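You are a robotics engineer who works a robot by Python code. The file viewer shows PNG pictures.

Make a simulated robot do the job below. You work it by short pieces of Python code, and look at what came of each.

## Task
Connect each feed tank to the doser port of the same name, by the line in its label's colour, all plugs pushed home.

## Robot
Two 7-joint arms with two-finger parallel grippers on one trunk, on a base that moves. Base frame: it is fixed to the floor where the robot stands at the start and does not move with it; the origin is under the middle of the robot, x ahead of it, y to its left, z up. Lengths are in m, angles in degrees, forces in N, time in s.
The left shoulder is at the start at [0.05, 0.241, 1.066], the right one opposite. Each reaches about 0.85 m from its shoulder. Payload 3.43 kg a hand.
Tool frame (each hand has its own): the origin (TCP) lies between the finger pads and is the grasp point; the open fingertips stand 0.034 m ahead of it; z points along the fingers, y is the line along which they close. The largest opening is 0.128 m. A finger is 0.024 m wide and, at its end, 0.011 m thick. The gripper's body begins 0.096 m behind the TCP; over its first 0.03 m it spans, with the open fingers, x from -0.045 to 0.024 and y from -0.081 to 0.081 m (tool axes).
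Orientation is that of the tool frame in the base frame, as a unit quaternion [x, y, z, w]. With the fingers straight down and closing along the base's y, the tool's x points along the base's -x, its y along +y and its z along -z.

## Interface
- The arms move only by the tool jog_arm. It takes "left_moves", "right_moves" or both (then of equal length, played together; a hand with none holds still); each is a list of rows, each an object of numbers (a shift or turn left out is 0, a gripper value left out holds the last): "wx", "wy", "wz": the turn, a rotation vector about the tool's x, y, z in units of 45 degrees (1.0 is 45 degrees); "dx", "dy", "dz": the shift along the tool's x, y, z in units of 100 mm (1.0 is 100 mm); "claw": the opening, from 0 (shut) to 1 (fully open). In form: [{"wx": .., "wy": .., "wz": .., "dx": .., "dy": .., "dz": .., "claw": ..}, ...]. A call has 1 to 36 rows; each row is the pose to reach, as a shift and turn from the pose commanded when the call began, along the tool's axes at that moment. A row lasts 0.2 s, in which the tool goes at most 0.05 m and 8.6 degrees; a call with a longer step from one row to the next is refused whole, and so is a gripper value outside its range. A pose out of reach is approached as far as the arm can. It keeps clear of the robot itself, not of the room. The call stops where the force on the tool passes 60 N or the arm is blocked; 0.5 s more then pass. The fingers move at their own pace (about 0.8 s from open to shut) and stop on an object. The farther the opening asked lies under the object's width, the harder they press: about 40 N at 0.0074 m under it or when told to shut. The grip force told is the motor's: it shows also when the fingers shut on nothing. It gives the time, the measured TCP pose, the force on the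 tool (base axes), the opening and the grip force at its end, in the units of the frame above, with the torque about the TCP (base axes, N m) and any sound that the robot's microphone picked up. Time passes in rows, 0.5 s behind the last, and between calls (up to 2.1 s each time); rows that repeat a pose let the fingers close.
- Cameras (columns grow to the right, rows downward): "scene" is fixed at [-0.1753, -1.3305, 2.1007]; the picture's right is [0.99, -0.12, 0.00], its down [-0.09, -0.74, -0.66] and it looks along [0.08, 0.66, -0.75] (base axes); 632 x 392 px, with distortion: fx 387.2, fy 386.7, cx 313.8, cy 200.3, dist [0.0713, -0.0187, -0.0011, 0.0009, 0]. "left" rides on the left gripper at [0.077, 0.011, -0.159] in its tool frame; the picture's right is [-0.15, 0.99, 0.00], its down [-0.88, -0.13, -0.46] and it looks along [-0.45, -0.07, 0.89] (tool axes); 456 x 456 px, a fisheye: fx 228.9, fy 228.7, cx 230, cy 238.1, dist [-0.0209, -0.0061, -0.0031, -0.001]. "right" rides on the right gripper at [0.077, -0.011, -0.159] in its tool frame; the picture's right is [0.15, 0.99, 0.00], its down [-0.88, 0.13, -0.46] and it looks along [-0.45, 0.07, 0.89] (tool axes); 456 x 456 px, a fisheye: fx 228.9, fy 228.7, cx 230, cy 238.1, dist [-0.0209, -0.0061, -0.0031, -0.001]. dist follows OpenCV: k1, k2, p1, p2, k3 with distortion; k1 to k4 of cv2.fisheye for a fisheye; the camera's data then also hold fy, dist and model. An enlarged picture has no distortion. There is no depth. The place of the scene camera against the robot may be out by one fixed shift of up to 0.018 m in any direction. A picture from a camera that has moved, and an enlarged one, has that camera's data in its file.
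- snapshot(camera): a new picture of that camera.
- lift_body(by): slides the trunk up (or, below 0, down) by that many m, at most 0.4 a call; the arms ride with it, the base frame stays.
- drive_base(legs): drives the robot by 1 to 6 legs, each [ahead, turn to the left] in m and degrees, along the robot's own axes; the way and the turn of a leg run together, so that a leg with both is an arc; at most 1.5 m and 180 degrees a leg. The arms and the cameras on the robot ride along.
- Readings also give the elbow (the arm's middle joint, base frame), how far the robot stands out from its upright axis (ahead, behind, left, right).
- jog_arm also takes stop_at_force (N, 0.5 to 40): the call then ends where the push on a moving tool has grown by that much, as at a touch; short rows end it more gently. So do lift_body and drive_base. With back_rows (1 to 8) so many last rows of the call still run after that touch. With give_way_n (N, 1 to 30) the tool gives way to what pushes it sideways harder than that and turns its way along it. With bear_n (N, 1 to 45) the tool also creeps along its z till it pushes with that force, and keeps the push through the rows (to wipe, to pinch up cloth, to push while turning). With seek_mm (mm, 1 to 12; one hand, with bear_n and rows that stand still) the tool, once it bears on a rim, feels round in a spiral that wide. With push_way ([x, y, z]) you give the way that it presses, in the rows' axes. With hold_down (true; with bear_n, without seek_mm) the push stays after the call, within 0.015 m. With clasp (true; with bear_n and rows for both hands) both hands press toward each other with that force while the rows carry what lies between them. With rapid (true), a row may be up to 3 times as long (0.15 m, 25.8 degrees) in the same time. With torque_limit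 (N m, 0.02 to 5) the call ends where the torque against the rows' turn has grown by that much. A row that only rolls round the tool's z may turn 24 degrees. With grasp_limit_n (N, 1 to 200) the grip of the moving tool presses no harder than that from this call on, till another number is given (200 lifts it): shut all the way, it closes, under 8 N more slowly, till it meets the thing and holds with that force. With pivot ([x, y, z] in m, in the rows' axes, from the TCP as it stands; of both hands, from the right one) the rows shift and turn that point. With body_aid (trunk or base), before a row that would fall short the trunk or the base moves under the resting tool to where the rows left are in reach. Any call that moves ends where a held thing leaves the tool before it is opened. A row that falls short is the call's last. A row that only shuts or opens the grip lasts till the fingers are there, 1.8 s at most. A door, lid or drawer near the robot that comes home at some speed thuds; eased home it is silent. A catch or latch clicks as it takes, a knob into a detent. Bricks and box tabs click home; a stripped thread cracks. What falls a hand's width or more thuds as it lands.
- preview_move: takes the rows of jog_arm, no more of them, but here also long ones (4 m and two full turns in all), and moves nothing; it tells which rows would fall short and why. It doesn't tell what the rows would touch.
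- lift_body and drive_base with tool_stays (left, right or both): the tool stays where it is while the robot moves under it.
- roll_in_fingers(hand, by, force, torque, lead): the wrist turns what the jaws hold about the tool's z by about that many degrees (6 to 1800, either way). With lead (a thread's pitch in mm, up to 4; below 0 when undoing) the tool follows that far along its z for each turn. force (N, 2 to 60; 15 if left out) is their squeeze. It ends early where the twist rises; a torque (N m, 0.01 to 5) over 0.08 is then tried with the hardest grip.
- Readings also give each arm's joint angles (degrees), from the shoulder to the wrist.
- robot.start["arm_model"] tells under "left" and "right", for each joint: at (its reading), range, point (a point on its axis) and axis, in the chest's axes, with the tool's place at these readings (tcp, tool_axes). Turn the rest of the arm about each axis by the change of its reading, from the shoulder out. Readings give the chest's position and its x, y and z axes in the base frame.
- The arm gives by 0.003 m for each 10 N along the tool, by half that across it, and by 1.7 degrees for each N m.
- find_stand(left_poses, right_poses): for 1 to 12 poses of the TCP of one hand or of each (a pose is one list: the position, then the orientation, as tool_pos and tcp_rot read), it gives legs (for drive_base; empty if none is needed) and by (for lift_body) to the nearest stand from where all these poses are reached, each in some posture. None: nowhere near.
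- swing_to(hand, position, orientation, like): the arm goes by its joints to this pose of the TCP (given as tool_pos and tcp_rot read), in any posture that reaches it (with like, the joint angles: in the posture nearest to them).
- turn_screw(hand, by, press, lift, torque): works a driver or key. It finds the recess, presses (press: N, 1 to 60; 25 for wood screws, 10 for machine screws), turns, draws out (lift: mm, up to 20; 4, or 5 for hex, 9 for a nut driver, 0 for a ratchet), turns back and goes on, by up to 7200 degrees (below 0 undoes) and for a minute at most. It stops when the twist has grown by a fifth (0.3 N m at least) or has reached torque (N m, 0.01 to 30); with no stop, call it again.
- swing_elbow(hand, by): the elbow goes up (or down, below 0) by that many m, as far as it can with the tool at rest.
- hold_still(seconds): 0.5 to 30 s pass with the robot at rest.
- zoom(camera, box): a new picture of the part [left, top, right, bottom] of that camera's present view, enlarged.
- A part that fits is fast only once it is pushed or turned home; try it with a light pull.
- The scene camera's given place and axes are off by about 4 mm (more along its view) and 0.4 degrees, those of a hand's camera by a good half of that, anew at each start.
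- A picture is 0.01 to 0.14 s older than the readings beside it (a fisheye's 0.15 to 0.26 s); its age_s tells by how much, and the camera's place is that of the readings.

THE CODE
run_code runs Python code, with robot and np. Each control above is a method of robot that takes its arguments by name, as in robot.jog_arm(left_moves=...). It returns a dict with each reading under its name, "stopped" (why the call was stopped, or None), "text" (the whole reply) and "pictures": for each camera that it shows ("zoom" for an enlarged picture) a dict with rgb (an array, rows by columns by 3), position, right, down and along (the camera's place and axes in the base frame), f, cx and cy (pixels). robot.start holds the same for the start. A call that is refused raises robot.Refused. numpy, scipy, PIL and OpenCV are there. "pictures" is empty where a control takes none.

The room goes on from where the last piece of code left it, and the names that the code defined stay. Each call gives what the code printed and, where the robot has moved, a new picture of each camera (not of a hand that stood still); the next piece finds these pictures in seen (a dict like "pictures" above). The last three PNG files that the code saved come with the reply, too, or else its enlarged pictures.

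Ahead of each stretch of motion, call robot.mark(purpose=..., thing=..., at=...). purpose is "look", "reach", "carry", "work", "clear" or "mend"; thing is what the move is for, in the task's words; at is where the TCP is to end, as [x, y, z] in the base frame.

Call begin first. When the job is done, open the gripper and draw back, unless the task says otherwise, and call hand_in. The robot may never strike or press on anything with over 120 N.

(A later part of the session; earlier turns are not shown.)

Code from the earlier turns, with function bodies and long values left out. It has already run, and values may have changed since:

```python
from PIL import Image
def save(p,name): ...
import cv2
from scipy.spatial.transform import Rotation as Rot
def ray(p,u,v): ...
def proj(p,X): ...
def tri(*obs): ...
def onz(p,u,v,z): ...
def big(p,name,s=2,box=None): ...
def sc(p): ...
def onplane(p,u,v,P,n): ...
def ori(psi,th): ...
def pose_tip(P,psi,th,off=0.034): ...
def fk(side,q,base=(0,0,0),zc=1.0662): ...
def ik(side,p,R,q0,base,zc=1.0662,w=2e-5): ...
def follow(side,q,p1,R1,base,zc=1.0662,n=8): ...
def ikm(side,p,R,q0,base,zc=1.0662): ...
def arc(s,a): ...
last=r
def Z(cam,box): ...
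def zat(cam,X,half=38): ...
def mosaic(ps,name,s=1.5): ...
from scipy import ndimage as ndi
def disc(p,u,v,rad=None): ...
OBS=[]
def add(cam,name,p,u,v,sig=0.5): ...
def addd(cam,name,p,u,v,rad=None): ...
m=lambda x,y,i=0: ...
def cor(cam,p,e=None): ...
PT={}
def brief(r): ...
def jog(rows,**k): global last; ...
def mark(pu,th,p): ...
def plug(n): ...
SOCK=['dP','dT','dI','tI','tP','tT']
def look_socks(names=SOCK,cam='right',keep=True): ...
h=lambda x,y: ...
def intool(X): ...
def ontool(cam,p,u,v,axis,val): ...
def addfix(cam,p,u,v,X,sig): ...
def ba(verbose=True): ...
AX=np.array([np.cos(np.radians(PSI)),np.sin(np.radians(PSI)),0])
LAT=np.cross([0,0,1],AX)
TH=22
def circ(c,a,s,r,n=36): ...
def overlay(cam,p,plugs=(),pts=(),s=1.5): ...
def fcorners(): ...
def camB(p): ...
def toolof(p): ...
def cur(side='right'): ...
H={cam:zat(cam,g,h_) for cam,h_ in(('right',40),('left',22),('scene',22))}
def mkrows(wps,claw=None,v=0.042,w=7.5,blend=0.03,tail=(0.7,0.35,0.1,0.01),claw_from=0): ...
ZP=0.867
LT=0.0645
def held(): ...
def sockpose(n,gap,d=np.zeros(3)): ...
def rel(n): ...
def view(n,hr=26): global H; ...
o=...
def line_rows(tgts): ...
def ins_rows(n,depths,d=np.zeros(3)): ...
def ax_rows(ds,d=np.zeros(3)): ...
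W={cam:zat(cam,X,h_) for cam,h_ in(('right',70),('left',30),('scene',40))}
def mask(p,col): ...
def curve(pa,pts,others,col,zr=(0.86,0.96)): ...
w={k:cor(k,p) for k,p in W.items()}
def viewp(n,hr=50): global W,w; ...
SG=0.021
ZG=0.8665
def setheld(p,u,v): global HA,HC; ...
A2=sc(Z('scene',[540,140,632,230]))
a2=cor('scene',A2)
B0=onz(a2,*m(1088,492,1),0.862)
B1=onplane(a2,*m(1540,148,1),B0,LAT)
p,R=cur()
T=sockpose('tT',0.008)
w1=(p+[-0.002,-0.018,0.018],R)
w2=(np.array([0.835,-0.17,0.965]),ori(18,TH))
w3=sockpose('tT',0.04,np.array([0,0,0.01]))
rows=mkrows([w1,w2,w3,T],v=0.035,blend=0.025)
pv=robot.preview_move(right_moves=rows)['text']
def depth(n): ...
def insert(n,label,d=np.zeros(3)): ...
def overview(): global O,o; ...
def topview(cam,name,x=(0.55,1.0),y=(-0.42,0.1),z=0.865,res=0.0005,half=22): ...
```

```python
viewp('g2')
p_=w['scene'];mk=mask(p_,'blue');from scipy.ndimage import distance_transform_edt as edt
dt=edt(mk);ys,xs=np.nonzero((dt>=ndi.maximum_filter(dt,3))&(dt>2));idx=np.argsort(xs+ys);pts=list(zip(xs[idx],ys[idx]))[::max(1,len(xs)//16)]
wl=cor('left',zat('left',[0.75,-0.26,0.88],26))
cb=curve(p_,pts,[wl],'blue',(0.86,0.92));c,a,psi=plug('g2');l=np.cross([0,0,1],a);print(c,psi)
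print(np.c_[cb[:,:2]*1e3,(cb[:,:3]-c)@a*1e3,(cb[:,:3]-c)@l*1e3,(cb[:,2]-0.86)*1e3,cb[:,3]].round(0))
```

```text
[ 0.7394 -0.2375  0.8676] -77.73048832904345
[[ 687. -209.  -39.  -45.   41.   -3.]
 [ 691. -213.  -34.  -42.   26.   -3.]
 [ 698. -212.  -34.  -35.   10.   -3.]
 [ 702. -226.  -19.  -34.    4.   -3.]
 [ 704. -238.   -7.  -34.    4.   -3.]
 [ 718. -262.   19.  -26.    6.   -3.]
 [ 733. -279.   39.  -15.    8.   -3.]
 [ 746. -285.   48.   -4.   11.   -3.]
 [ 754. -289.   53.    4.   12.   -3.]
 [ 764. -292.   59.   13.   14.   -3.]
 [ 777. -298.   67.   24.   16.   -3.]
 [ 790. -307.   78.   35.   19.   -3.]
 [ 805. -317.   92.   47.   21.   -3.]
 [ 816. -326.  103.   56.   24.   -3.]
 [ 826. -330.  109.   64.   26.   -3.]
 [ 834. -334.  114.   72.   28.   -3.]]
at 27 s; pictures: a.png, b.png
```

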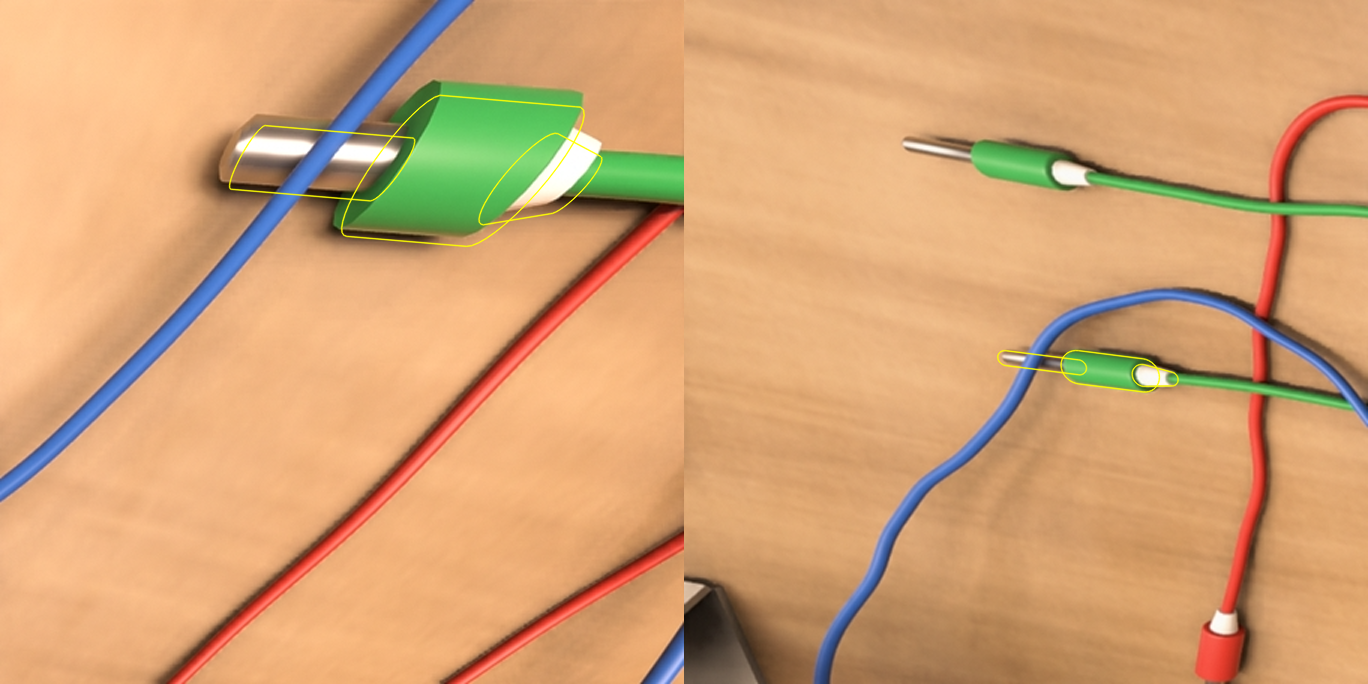

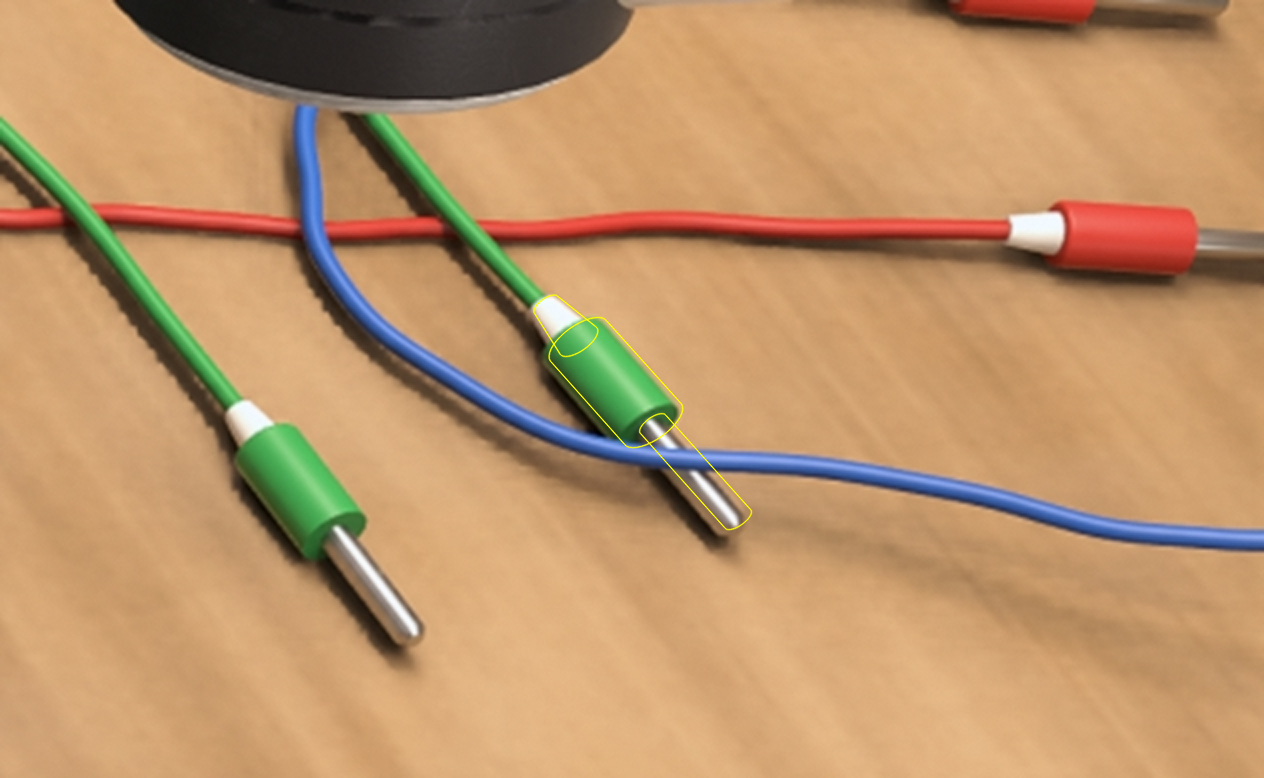

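```python
C=tri((w['left'],*m(1174,380,1)),(w['scene'],*h(541,303)));Tt=tri((w['left'],*m(1003,357,1)),(w['scene'],*h(734,523)));print(C,Tt)
p,R=cur()
hv=c+a*0.002;hv[2]=0.897;hov=pose_tip(hv,psi,TH)
w1=(p-AX*0.025+[0,0,0.035],R);w2=pose_tip(hv+[0.02,-0.005,0.035],psi+10,TH)
rows=mkrows([w1,w2,hov],v=0.04,w=8,blend=0.025)
pv=robot.preview_move(right_moves=rows)['text'];print(len(rows),pv);assert 'every' in pv
mark('clear','blue line plug in the tank TRACE',p);jog([{'claw':0.19}])
mark('reach','green line, plug for the tank',hov[0]);jog(mkrows([w1,w2,hov],v=0.04,w=8,blend=0.025))
viewp('g2')
```

```text
(array([ 0.7394, -0.2365,  0.8672]), [0.0004577719191404823, 0.0004577719191404205]) (array([ 0.7525, -0.3008,  0.8674]), [0.0005594161937803252, 0.0005594161937806408])
16 every row is in reach
t 28.6 stopped None tcp [ 0.9456 -0.3571  0.9417] tip [ 0.9587 -0.3554  0.9104] yaw 7.42 tilt 22.81 roll -0.05
  F [0.0, -0.5, 0.2] M [0.03, 0.01, 0.05] w 0.0242 0.0 q [-30.2, 107.1, 24.2, 57.7, 107.5, -69.2, -3.8] chest [0.2015, 0.049, 1.0664]
  > right_mean force: [-0.08, 0.2, -0.68]
  > right joints allow a turn about the tool's z of: [180.0, -160.0]
t 31.8 stopped None tcp [ 0.7333 -0.2275  0.9305] tip [ 0.7358 -0.24    0.8989] yaw -77.73 tilt 21.99 roll -0.39
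  F [0.6, -0.5, -0.2] M [-0.01, -0.04, 0.0] w 0.0242 0.1 q [-11.5, 110.3, 14.5, 113.7, 93.3, -99.5, 132.4] chest [0.2015, 0.049, 1.0665]
  > right joints allow a turn about the tool's z of: [40.0, -300.0]
at 32 s; pictures: scene, right, a.png, b.png
```

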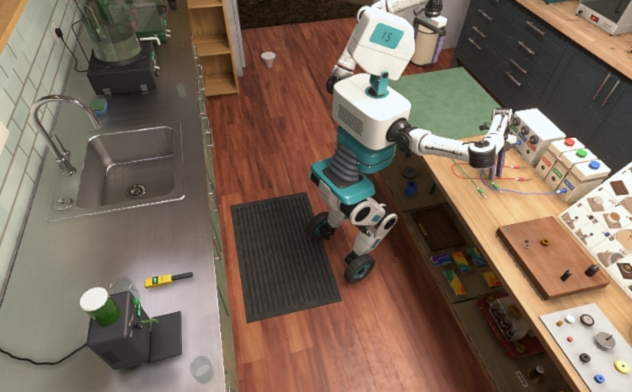

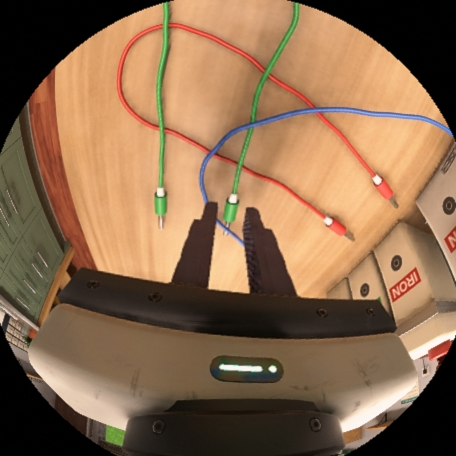

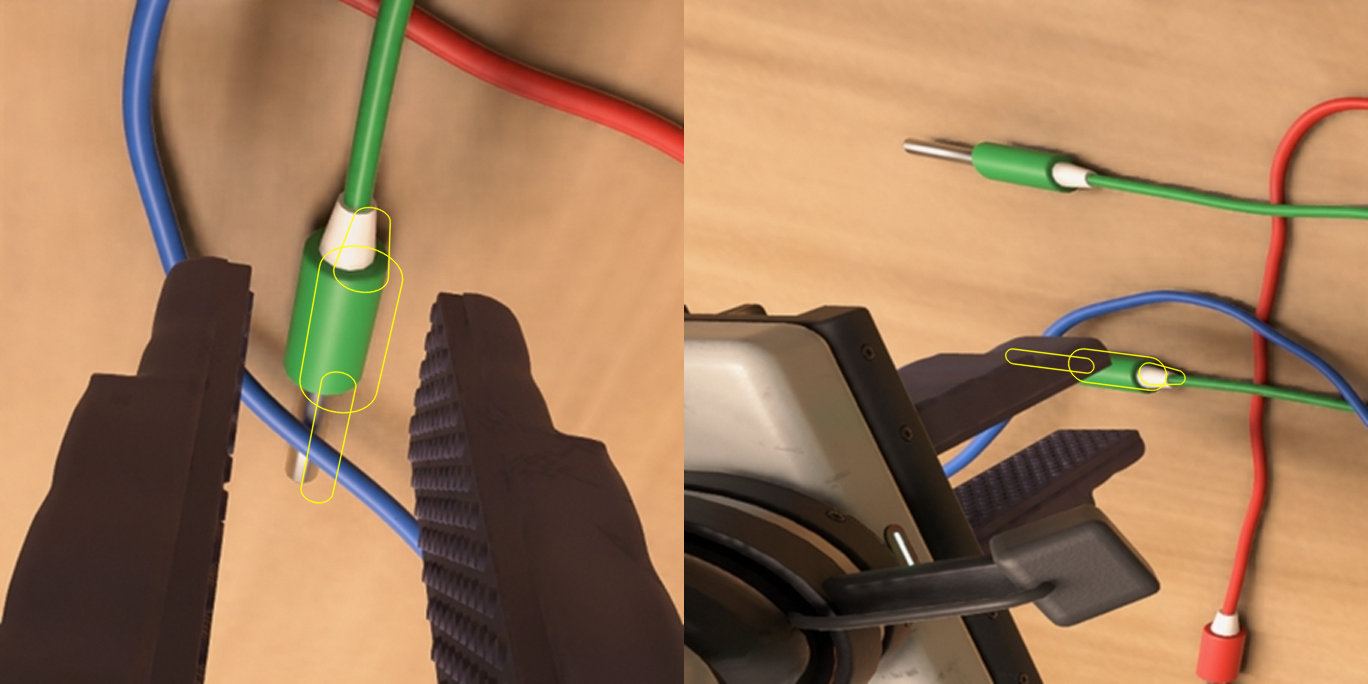

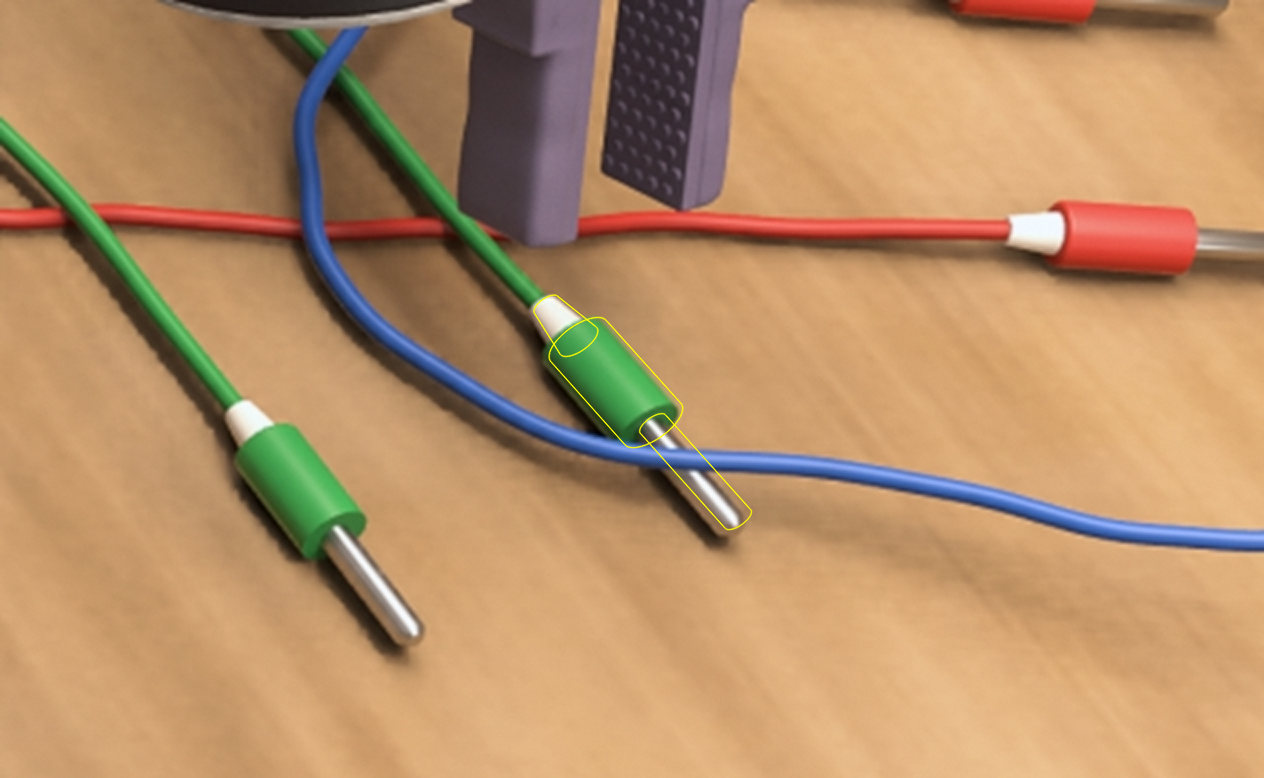

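```python
print(last['right_tool_pos'],cur()[0],W['left']['position'],W['left']['along'])
n0=len(OBS);look_socks(['dI','tI','tP'],keep=False)
Image.fromarray(overlay('scene',W['scene'],[],fcorners(),s=2)).save('b.png');big(W['right'],'a.png')
print(onz(w['right'],*m(359,200),ZP),onz(w['right'],*m(302,470),ZP))
print(tri((w['right'],*m(359,200)),(w['scene'],*h(541,303))),tri((w['right'],*m(302,470)),(w['scene'],*h(734,523))))
```

```text
[0.7325, -0.2269, 0.9299] [ 0.7333 -0.2275  0.9305] [0.4332 0.2395 1.3952] [ 0.4306  0.1513 -0.8897]
dI off mm 3.4 [0.971 0.966] 1.0 True
tI off mm 3.5 [0.982 0.985] 1.0 True
tP off mm 4.0 [0.989 0.981] 1.0 True
[ 0.7365 -0.2355  0.867 ] [ 0.7489 -0.2966  0.867 ]
(array([ 0.7378, -0.2364,  0.8667]), [0.0012142659040170394, 0.0012142659040169106]) (array([ 0.7512, -0.2997,  0.8653]), [0.0017999943809055773, 0.0017999943809055457])
at 32 s; pictures: b.png, a.png
```

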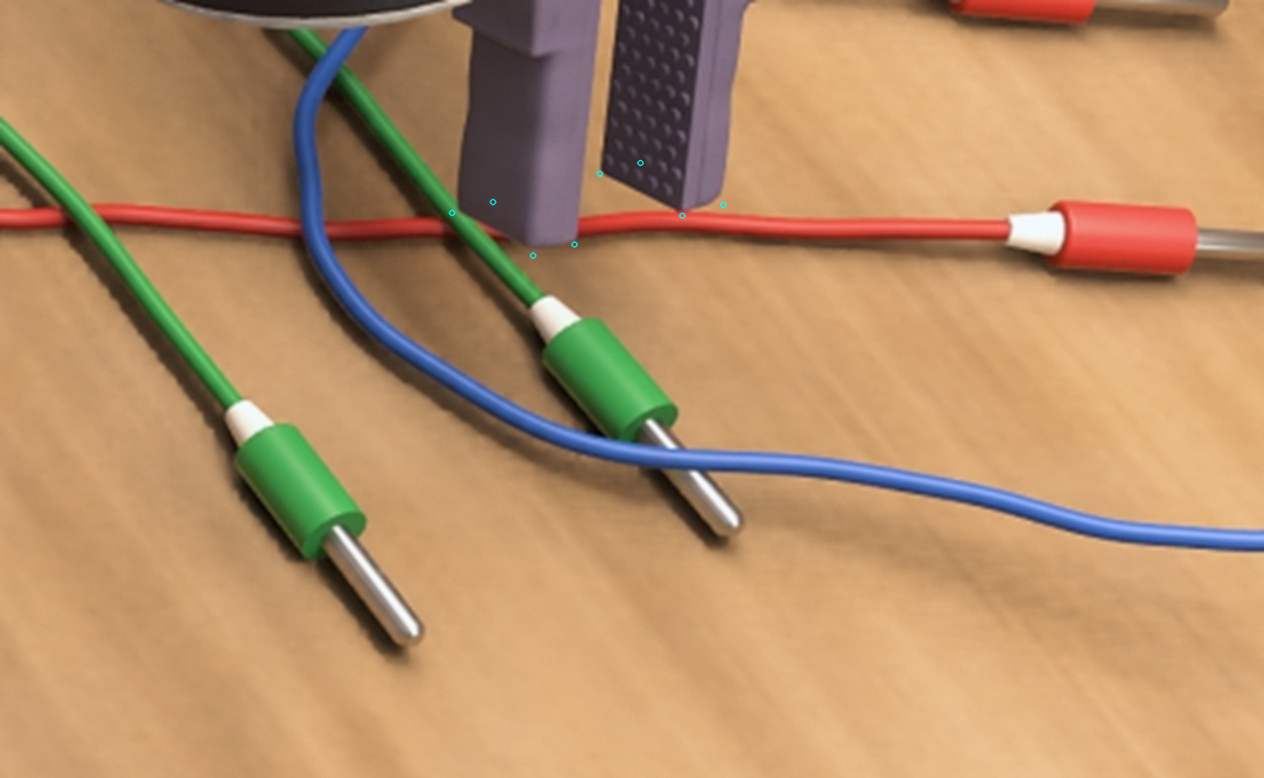

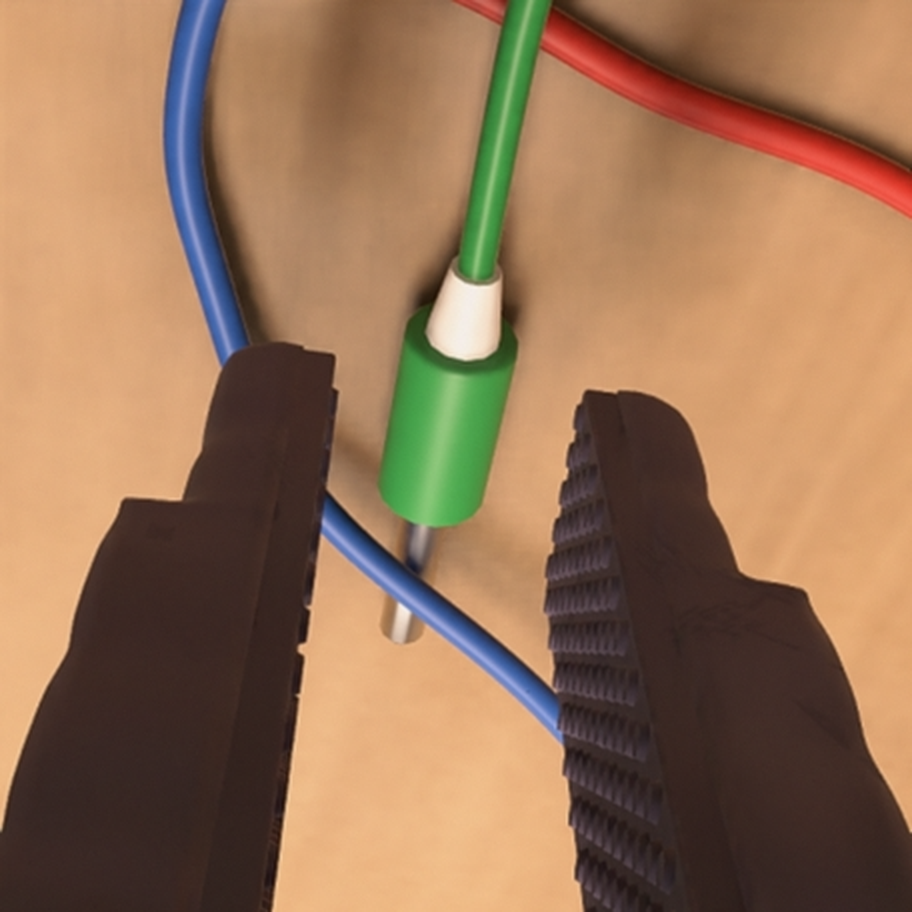

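```python
PT['g2c']=np.array([0.7386,-0.2368,0.867]);PT['g2t']=np.array([0.7517,-0.3003,0.867])
def grasp(n,label,sg=None,midh=0.878):
    c,a,psi=plug(n);g=c+a*(sg or SG);g[2]=ZG;G=pose_tip(g,psi,TH)
    mid=c+a*0.010;mid[2]=midh
    mark('reach',label,G[0])
    jog(mkrows([pose_tip(mid,psi,TH),G],v=0.02,blend=0.012,tail=(0.7,0.35,0.1)));print(g)
    assert np.linalg.norm(last['right_force'])<4
    jog([{'claw':0.0}]);viewp(n,40)
grasp('g2','green line, plug for the tank');look_socks(['dI','tI','tP'],keep=False)
```

```text
t 33.1 stopped None tcp [ 0.7407 -0.2447  0.8983] tip [ 0.7431 -0.2572  0.8667] yaw -78.19 tilt 21.87 roll -0.30
  F [0.4, -0.6, -0.1] M [-0.01, 0.03, 0.0] w 0.0242 0.1 q [-10.8, 105.8, 10.0, 113.3, 87.8, -97.7, 131.4] chest [0.2015, 0.0489, 1.0665]
  > right joints allow a turn about the tool's z of: [40.0, -300.0]
[ 0.7428 -0.2574  0.8665]
t 34.2 stopped None tcp [ 0.7407 -0.2448  0.8983] tip [ 0.7431 -0.2572  0.8668] yaw -78.19 tilt 21.89 roll -0.30
  F [0.1, -0.3, -0.1] M [0.0, 0.01, -0.01] w 0.0124 40.0 q [-10.8, 105.9, 10.0, 113.3, 87.8, -97.7, 131.4] chest [0.2015, 0.049, 1.0665]
  > right_mean force: [0.14, 0.19, -0.03]
  > right joints allow a turn about the tool's z of: [40.0, -300.0]
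dI none
tI off mm 0.9 [1.   1.01] 1.0 True
tP off mm 6.9 [1.373 1.604] 0.879 False
at 34 s; pictures: scene, right, a.png, b.png
```

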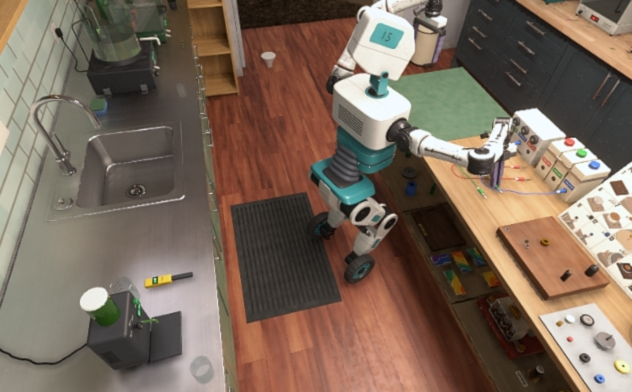

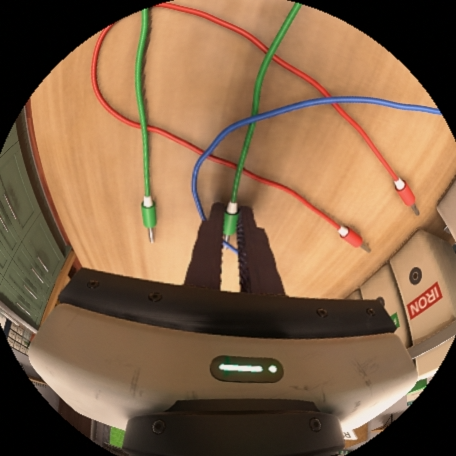

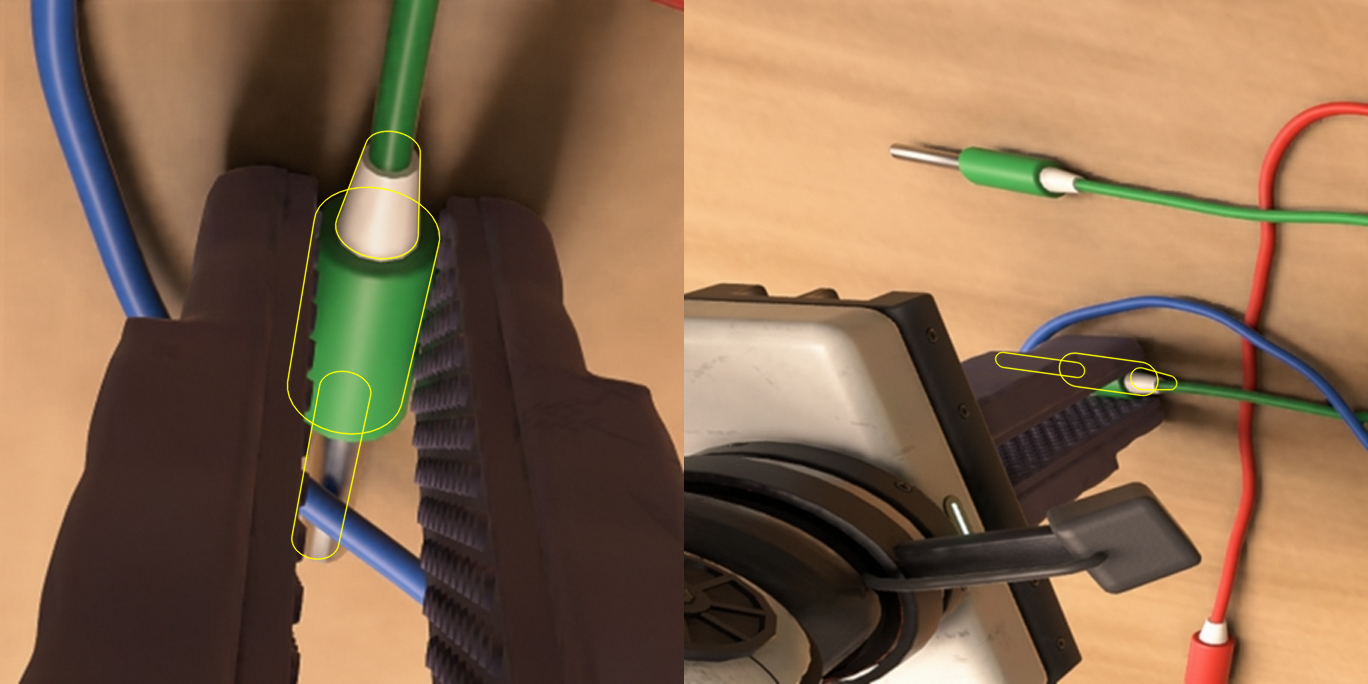

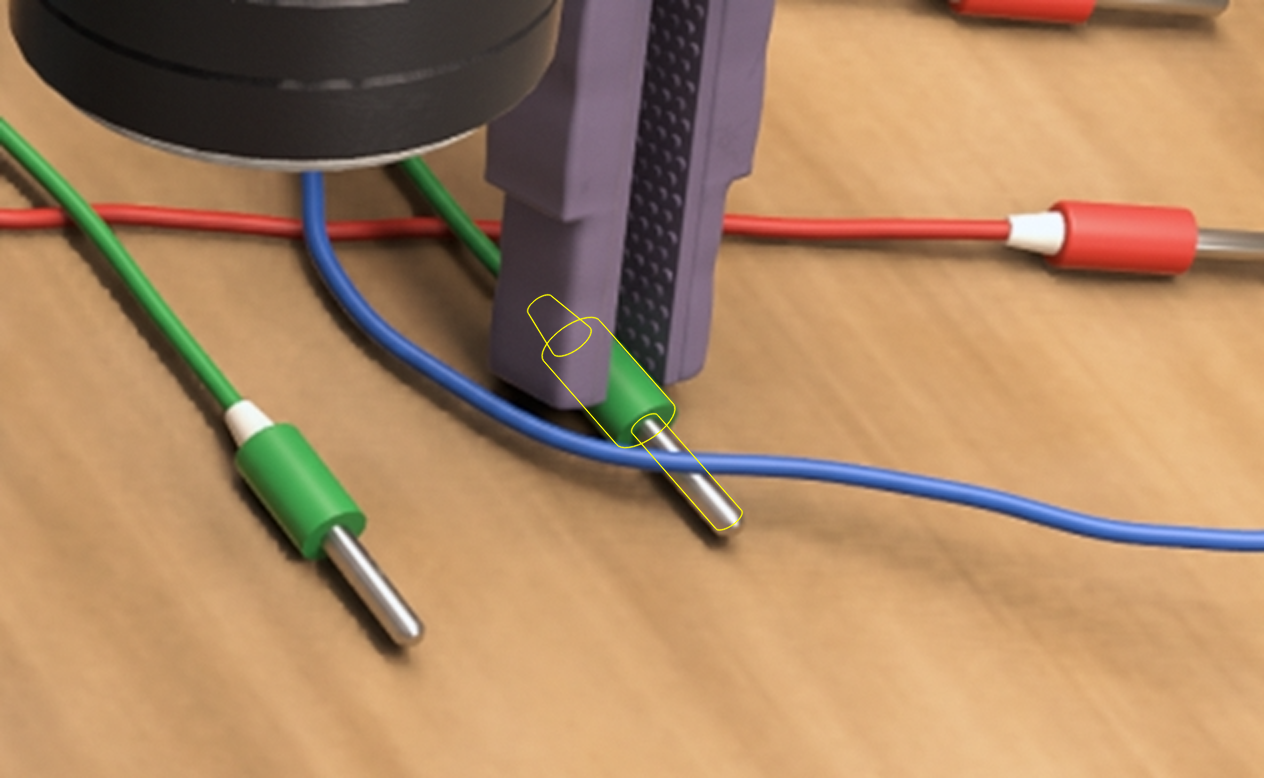

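```python
setheld(W['right'],*m(391,159))
p,R=cur();T=sockpose('tP',0.008)
w1=(p+[0.016,0.014,0.005],ori(-72,TH))
w2=pose_tip([0.80,-0.250,0.895],-25,TH)
w3=sockpose('tP',0.055,np.array([0,0.003,0.002]))
rows=mkrows([w1,w2,w3,T],v=0.03,w=7.5,blend=0.02)
pv=robot.preview_move(right_moves=rows)['text'];print(len(rows),pv);assert 'every' in pv
mark('carry','green line plug to the tank POTASH',T[0]);jog(rows);rel('tP');view('tP')
```

```text
[ 0.0181 -0.0002  0.0265] [-0.9279  0.      0.3727]
17 every row is in reach
t 37.8 stopped None tcp [ 0.8996 -0.2922  0.9409] tip [ 0.9124 -0.2906  0.9094] yaw 7.22 tilt 22.17 roll 0.04
  F [-0.2, -0.3, -0.1] M [0.01, -0.01, 0.01] w 0.0124 39.8 q [39.6, 78.8, -11.4, 81.3, 70.5, -94.9, 12.1] chest [0.2019, 0.0491, 1.0659]
  > right joints allow a turn about the tool's z of: [170.0, -180.0]
pin tip rel. socket mm: along -7.6 left -0.6 up -0.0; pitch 0.28 yaw -0.35
at 38 s; pictures: scene, right, a.png, b.png
```

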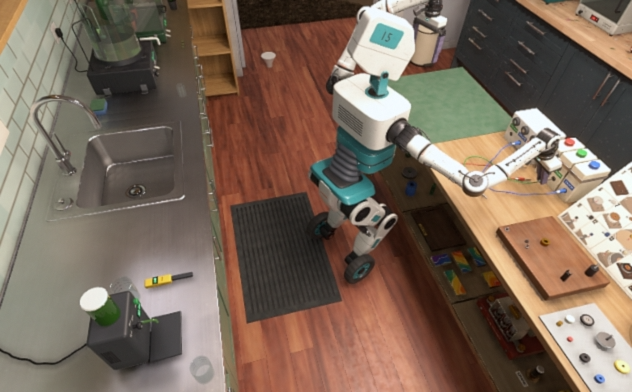

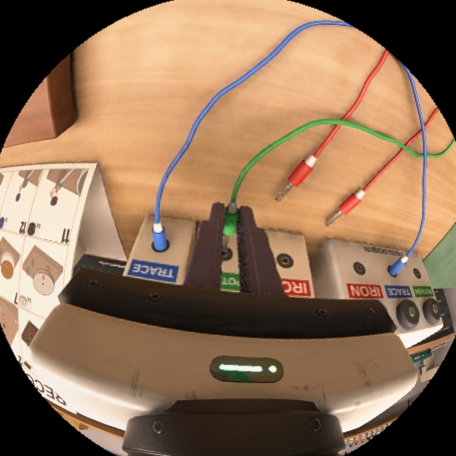

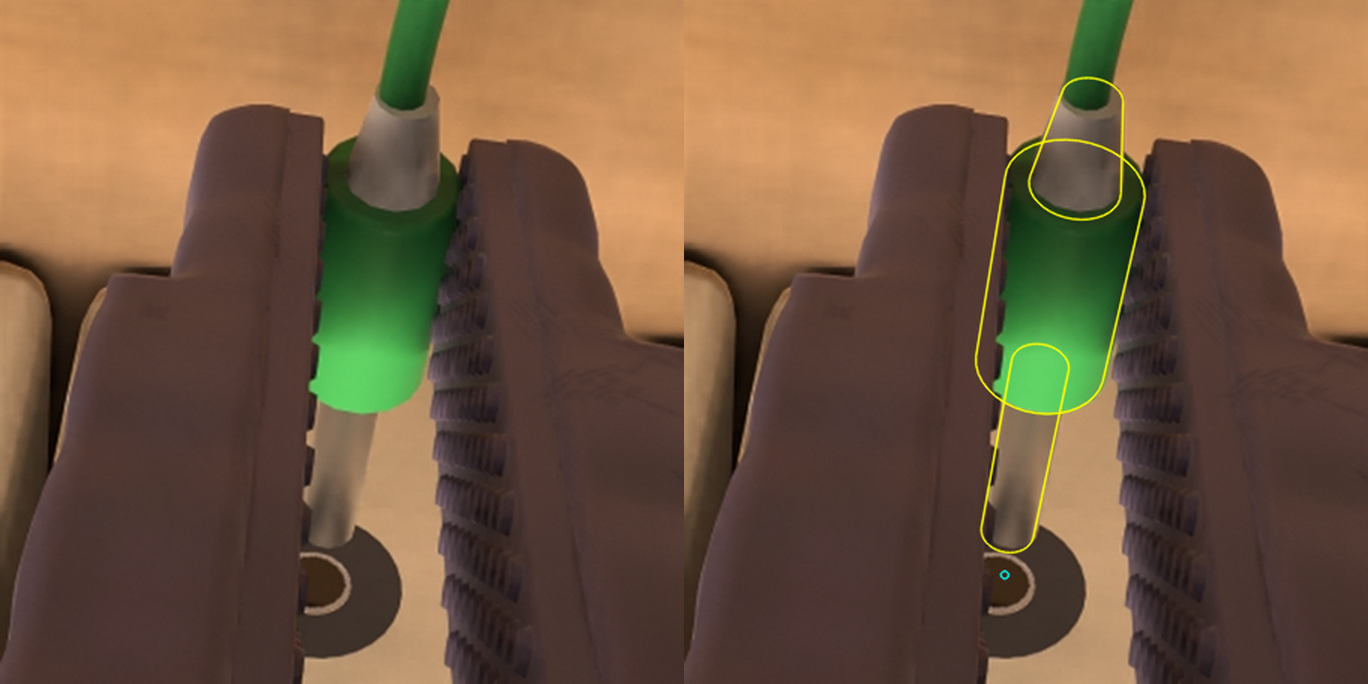

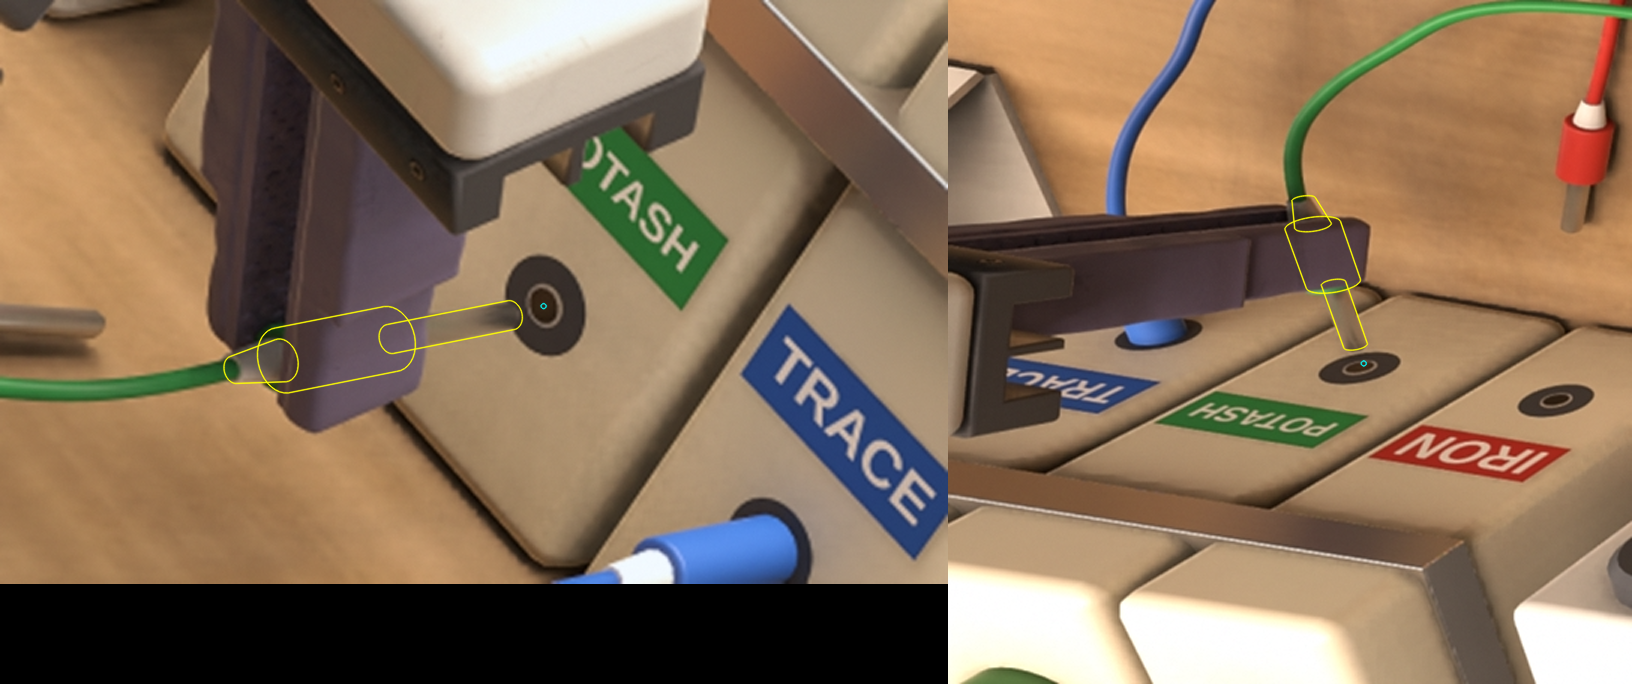

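```python
def reloff(n,resid):
    A=[];b=[]
    for cam,(du,dv,sg) in resid.items():
        q=cor(cam,H[cam]);J=np.stack([(proj(q,PT[n]+e*1e-3)[0]-proj(q,PT[n])[0])*1.5 for e in (AX,LAT,np.array([0,0,1.]))],1)
        A.append(J/sg);b.append(np.array([du,dv])/sg)
    A=np.vstack(A+[np.eye(3)/1.5]);b=np.r_[np.concatenate(b),0,0,0];x=np.linalg.lstsq(A,b,rcond=None)[0]
    print('extra tip offset mm (along,left,up)',x.round(2),'sd',np.sqrt(np.diag(np.linalg.inv(A.T@A))).round(2));return (x[0]*AX+x[1]*LAT+[0,0,x[2]])*1e-3
e=reloff('tP',dict(right=(2,-13,3),scene=(-1,1,2),left=(5,-4,3)))
```

```text
extra tip offset mm (along,left,up) [ 0.    0.17 -1.25] sd [0.54 0.28 0.47]
at 38 s; pictures: none, as the robot has not moved
```

```python
def insert(n,label,d=np.zeros(3)):
    mark('work',label,sockpose(n,-0.0285)[0])
    jog(ins_rows(n,[-0.005,-0.0025,0,0.002,0.005,0.009,0.012],d),stop_at_force=6);rel(n)
    if last['stopped'] or depth(n)<8: print('NOT IN');return False
    jog(ax_rows([4,8,12,15,17,19,20.5,22]),stop_at_force=16);rel(n)
    if 'snap' not in last['text']: print('NO SNAP');return False
    return pull(n,label)
def pull(n,label):
    f=-np.array(last['right_force'])@AX;b=(f+3.5)/2.1
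    mark('work',label+', light pull',cur()[0])
    jog(ax_rows([-b*.5,-b*.85,-b]));rel(n);return True
ok=insert('tP','green line plug into the tank POTASH',-e+[0,0,0.0003]);view('tP');topview('left','c.png')
```

```text
t 39.6 stopped None tcp [ 0.9178 -0.2902  0.9438] tip [ 0.9303 -0.2888  0.9122] yaw 7.03 tilt 21.74 roll -0.18
  F [-3.7, -1.7, -1.7] M [-0.12, 0.17, -0.12] w 0.0124 40.0 q [49.7, 72.8, -15.8, 75.4, 63.7, -98.6, 8.8] chest [0.2016, 0.0488, 1.0659]
  > right joints allow a turn about the tool's z of: [180.0, -180.0]
pin tip rel. socket mm: along 10.4 left -1.3 up 2.4; pitch -0.14 yaw -0.53
t 41.3 stopped stopped in row 6 (right hand): the force on the tool changed by as much as was asked; the commanded pose now lies on the row's line, as far along as the tool got tcp [ 0.9266 -0.2874  0.9432] tip [ 0.9387 -0.2861  0.9114] yaw 7.10 tilt 20.94 roll -0.29
  F [-2.1, -2.4, -1.1] M [-0.09, 0.07, -0.09] w 0.0124 39.6 q [54.3, 70.0, -17.9, 71.8, 60.6, -100.0, 6.6] chest [0.2019, 0.0489, 1.0659]
  > right joints allow a turn about the tool's z of: [180.0, -180.0]
  > stopped in row 6 (right hand): the force on the tool changed by as much as was asked; the commanded pose now lies on the row's line, as far along as the tool got
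pin tip rel. socket mm: along 19.1 left 0.3 up 1.0; pitch -0.95 yaw -0.47
NO SNAP
at 42 s; pictures: scene, right, a.png, b.png, c.png
```

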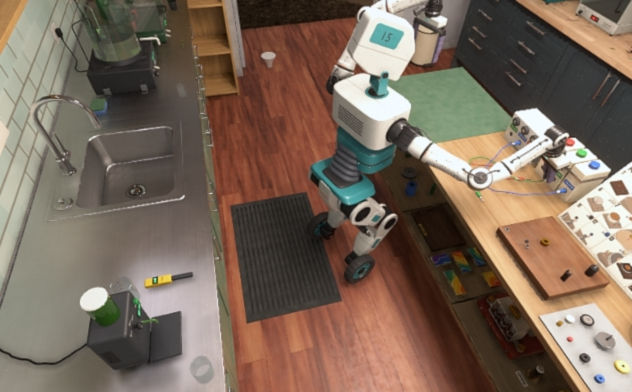

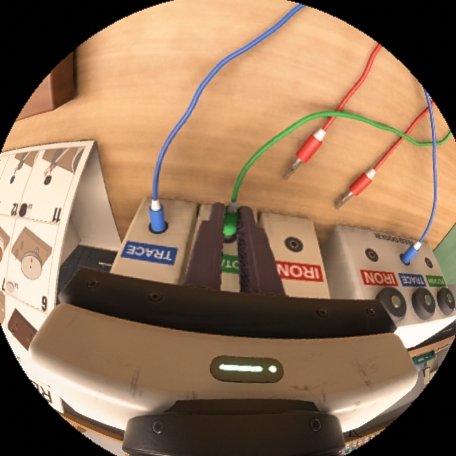

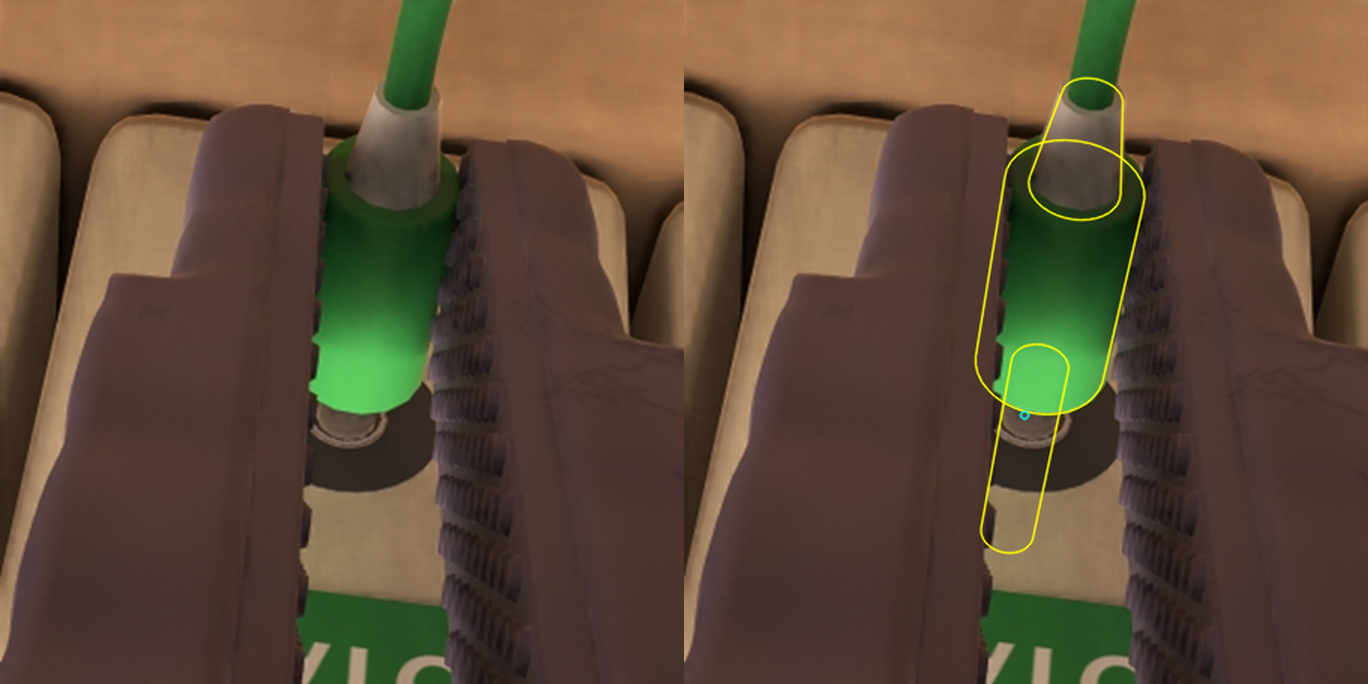

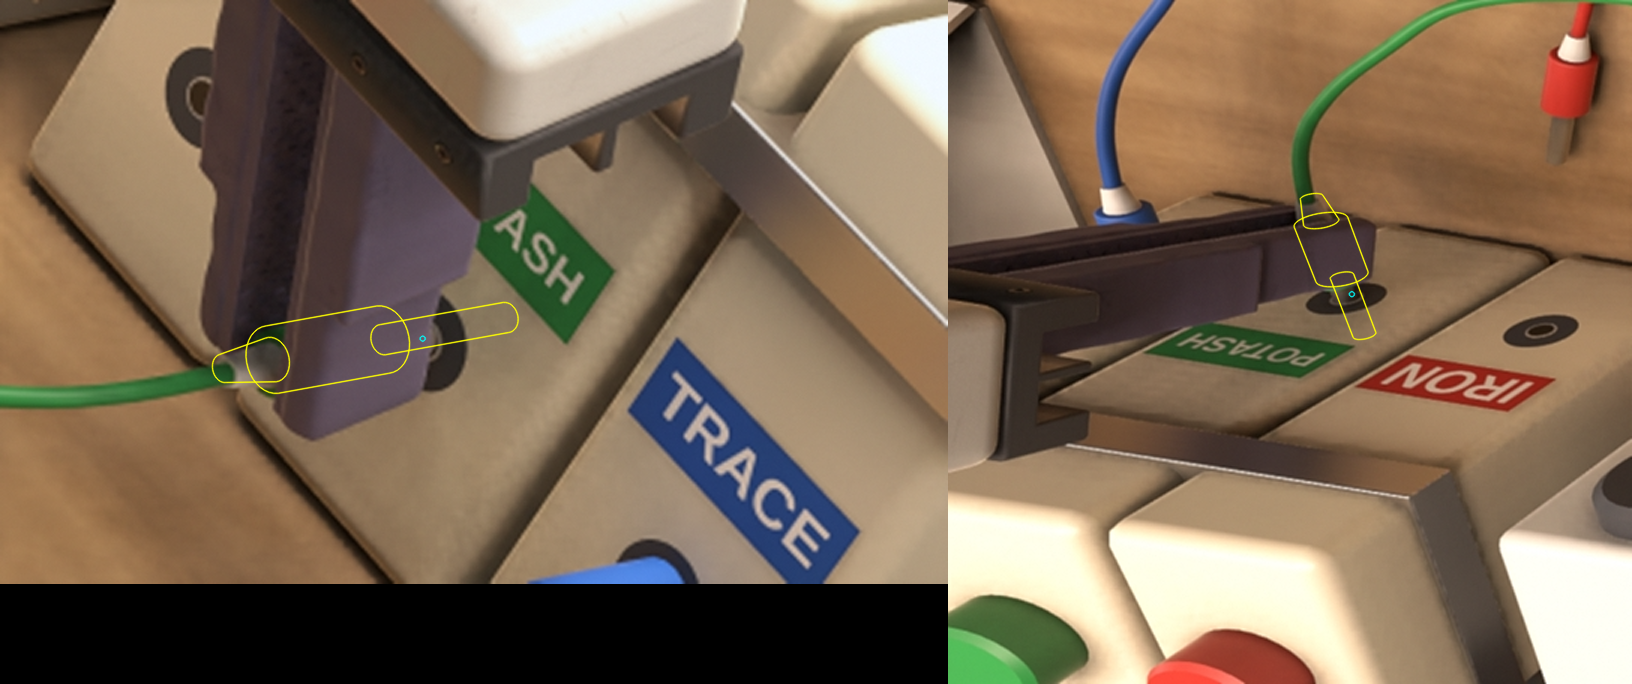

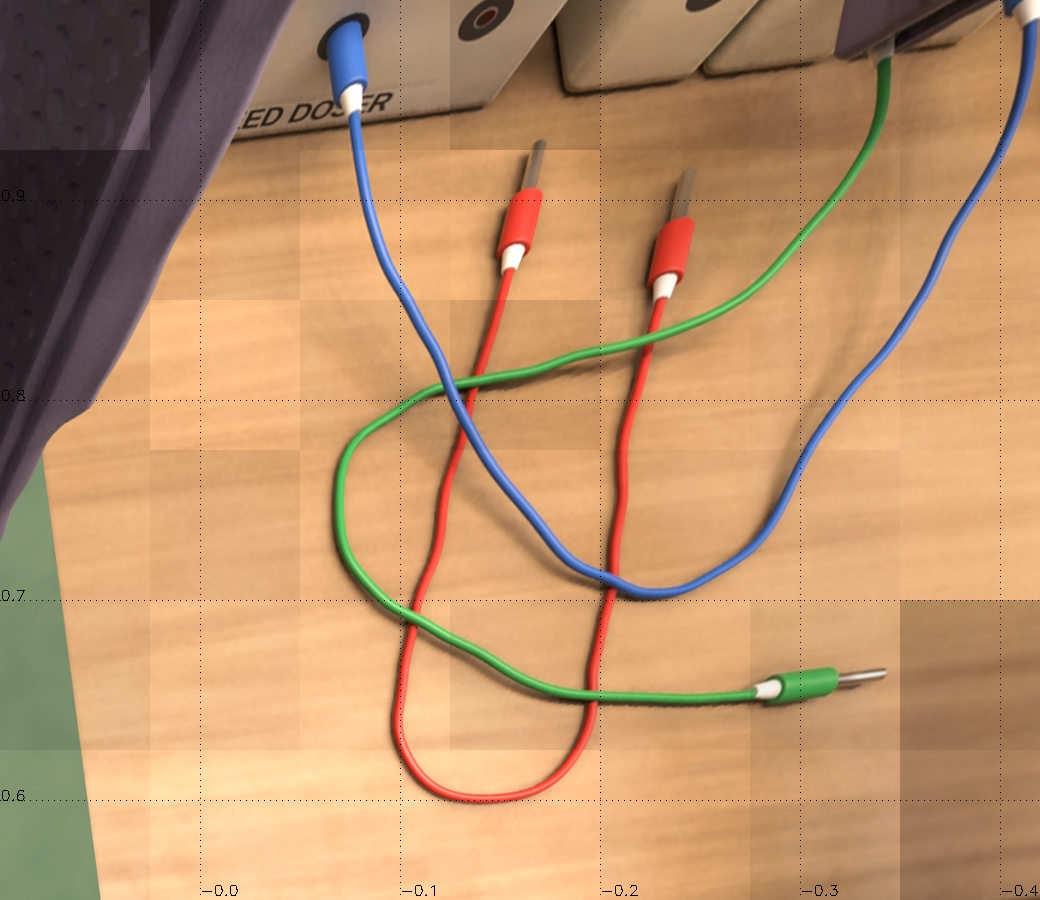

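```python
def ax_rows2(n,ds,pitch=0,yaw=0,d=np.zeros(3),k=2):
    p0,R0_=cur();out=[];piv=PT[n]+AX*0.008
    for i,x in enumerate(ds):
        s_=min(1,(i+1)/k);dR=Rot.from_rotvec(np.radians(-LAT*pitch+np.array([0,0,yaw]))*s_)
        out.append((piv+dR.apply(p0-piv)+AX*x*1e-3+d*s_,dR*R0_))
    return line_rows(out)
mark('work','green line plug into the tank POTASH',sockpose('tP',-0.0285)[0])
jog(ax_rows2('tP',[0.3,1,3,6,8.5,10.5,12,13.5,15],2.4,0.5,-LAT*0.0007+[0,0,-0.0003]),stop_at_force=24);rel('tP')
if 'snap' in last['text']: pull('tP','green line plug in the tank POTASH')
view('tP')
```

```text
t 43.6 stopped None tcp [ 0.935  -0.2867  0.942 ] tip [ 0.9481 -0.2848  0.9106] yaw 7.93 tilt 22.83 roll 0.10
  F [-13.8, -1.5, -1.8] M [-0.04, 0.45, -0.05] w 0.0124 39.9 q [53.9, 69.6, -17.4, 70.6, 60.5, -97.6, 5.1] chest [0.1997, 0.0504, 1.0654]
  > right joints allow a turn about the tool's z of: [230.0, -180.0]
  > heard: snap
pin tip rel. socket mm: along 28.6 left 0.9 up 1.7; pitch 0.95 yaw 0.36
t 44.5 stopped None tcp [ 0.9339 -0.2873  0.9393] tip [ 0.9478 -0.2854  0.9084] yaw 7.60 tilt 24.48 roll 0.04
  F [4.8, -2.1, -2.2] M [-0.07, 0.05, -0.05] w 0.0124 40.1 q [49.6, 71.7, -15.4, 73.9, 62.5, -95.1, 7.2] chest [0.2017, 0.0492, 1.0657]
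  > right joints allow a turn about the tool's z of: [190.0, -180.0]
pin tip rel. socket mm: along 28.2 left 0.2 up 0.7; pitch 2.59 yaw 0.04
at 44 s; pictures: scene, right, a.png, b.png
```

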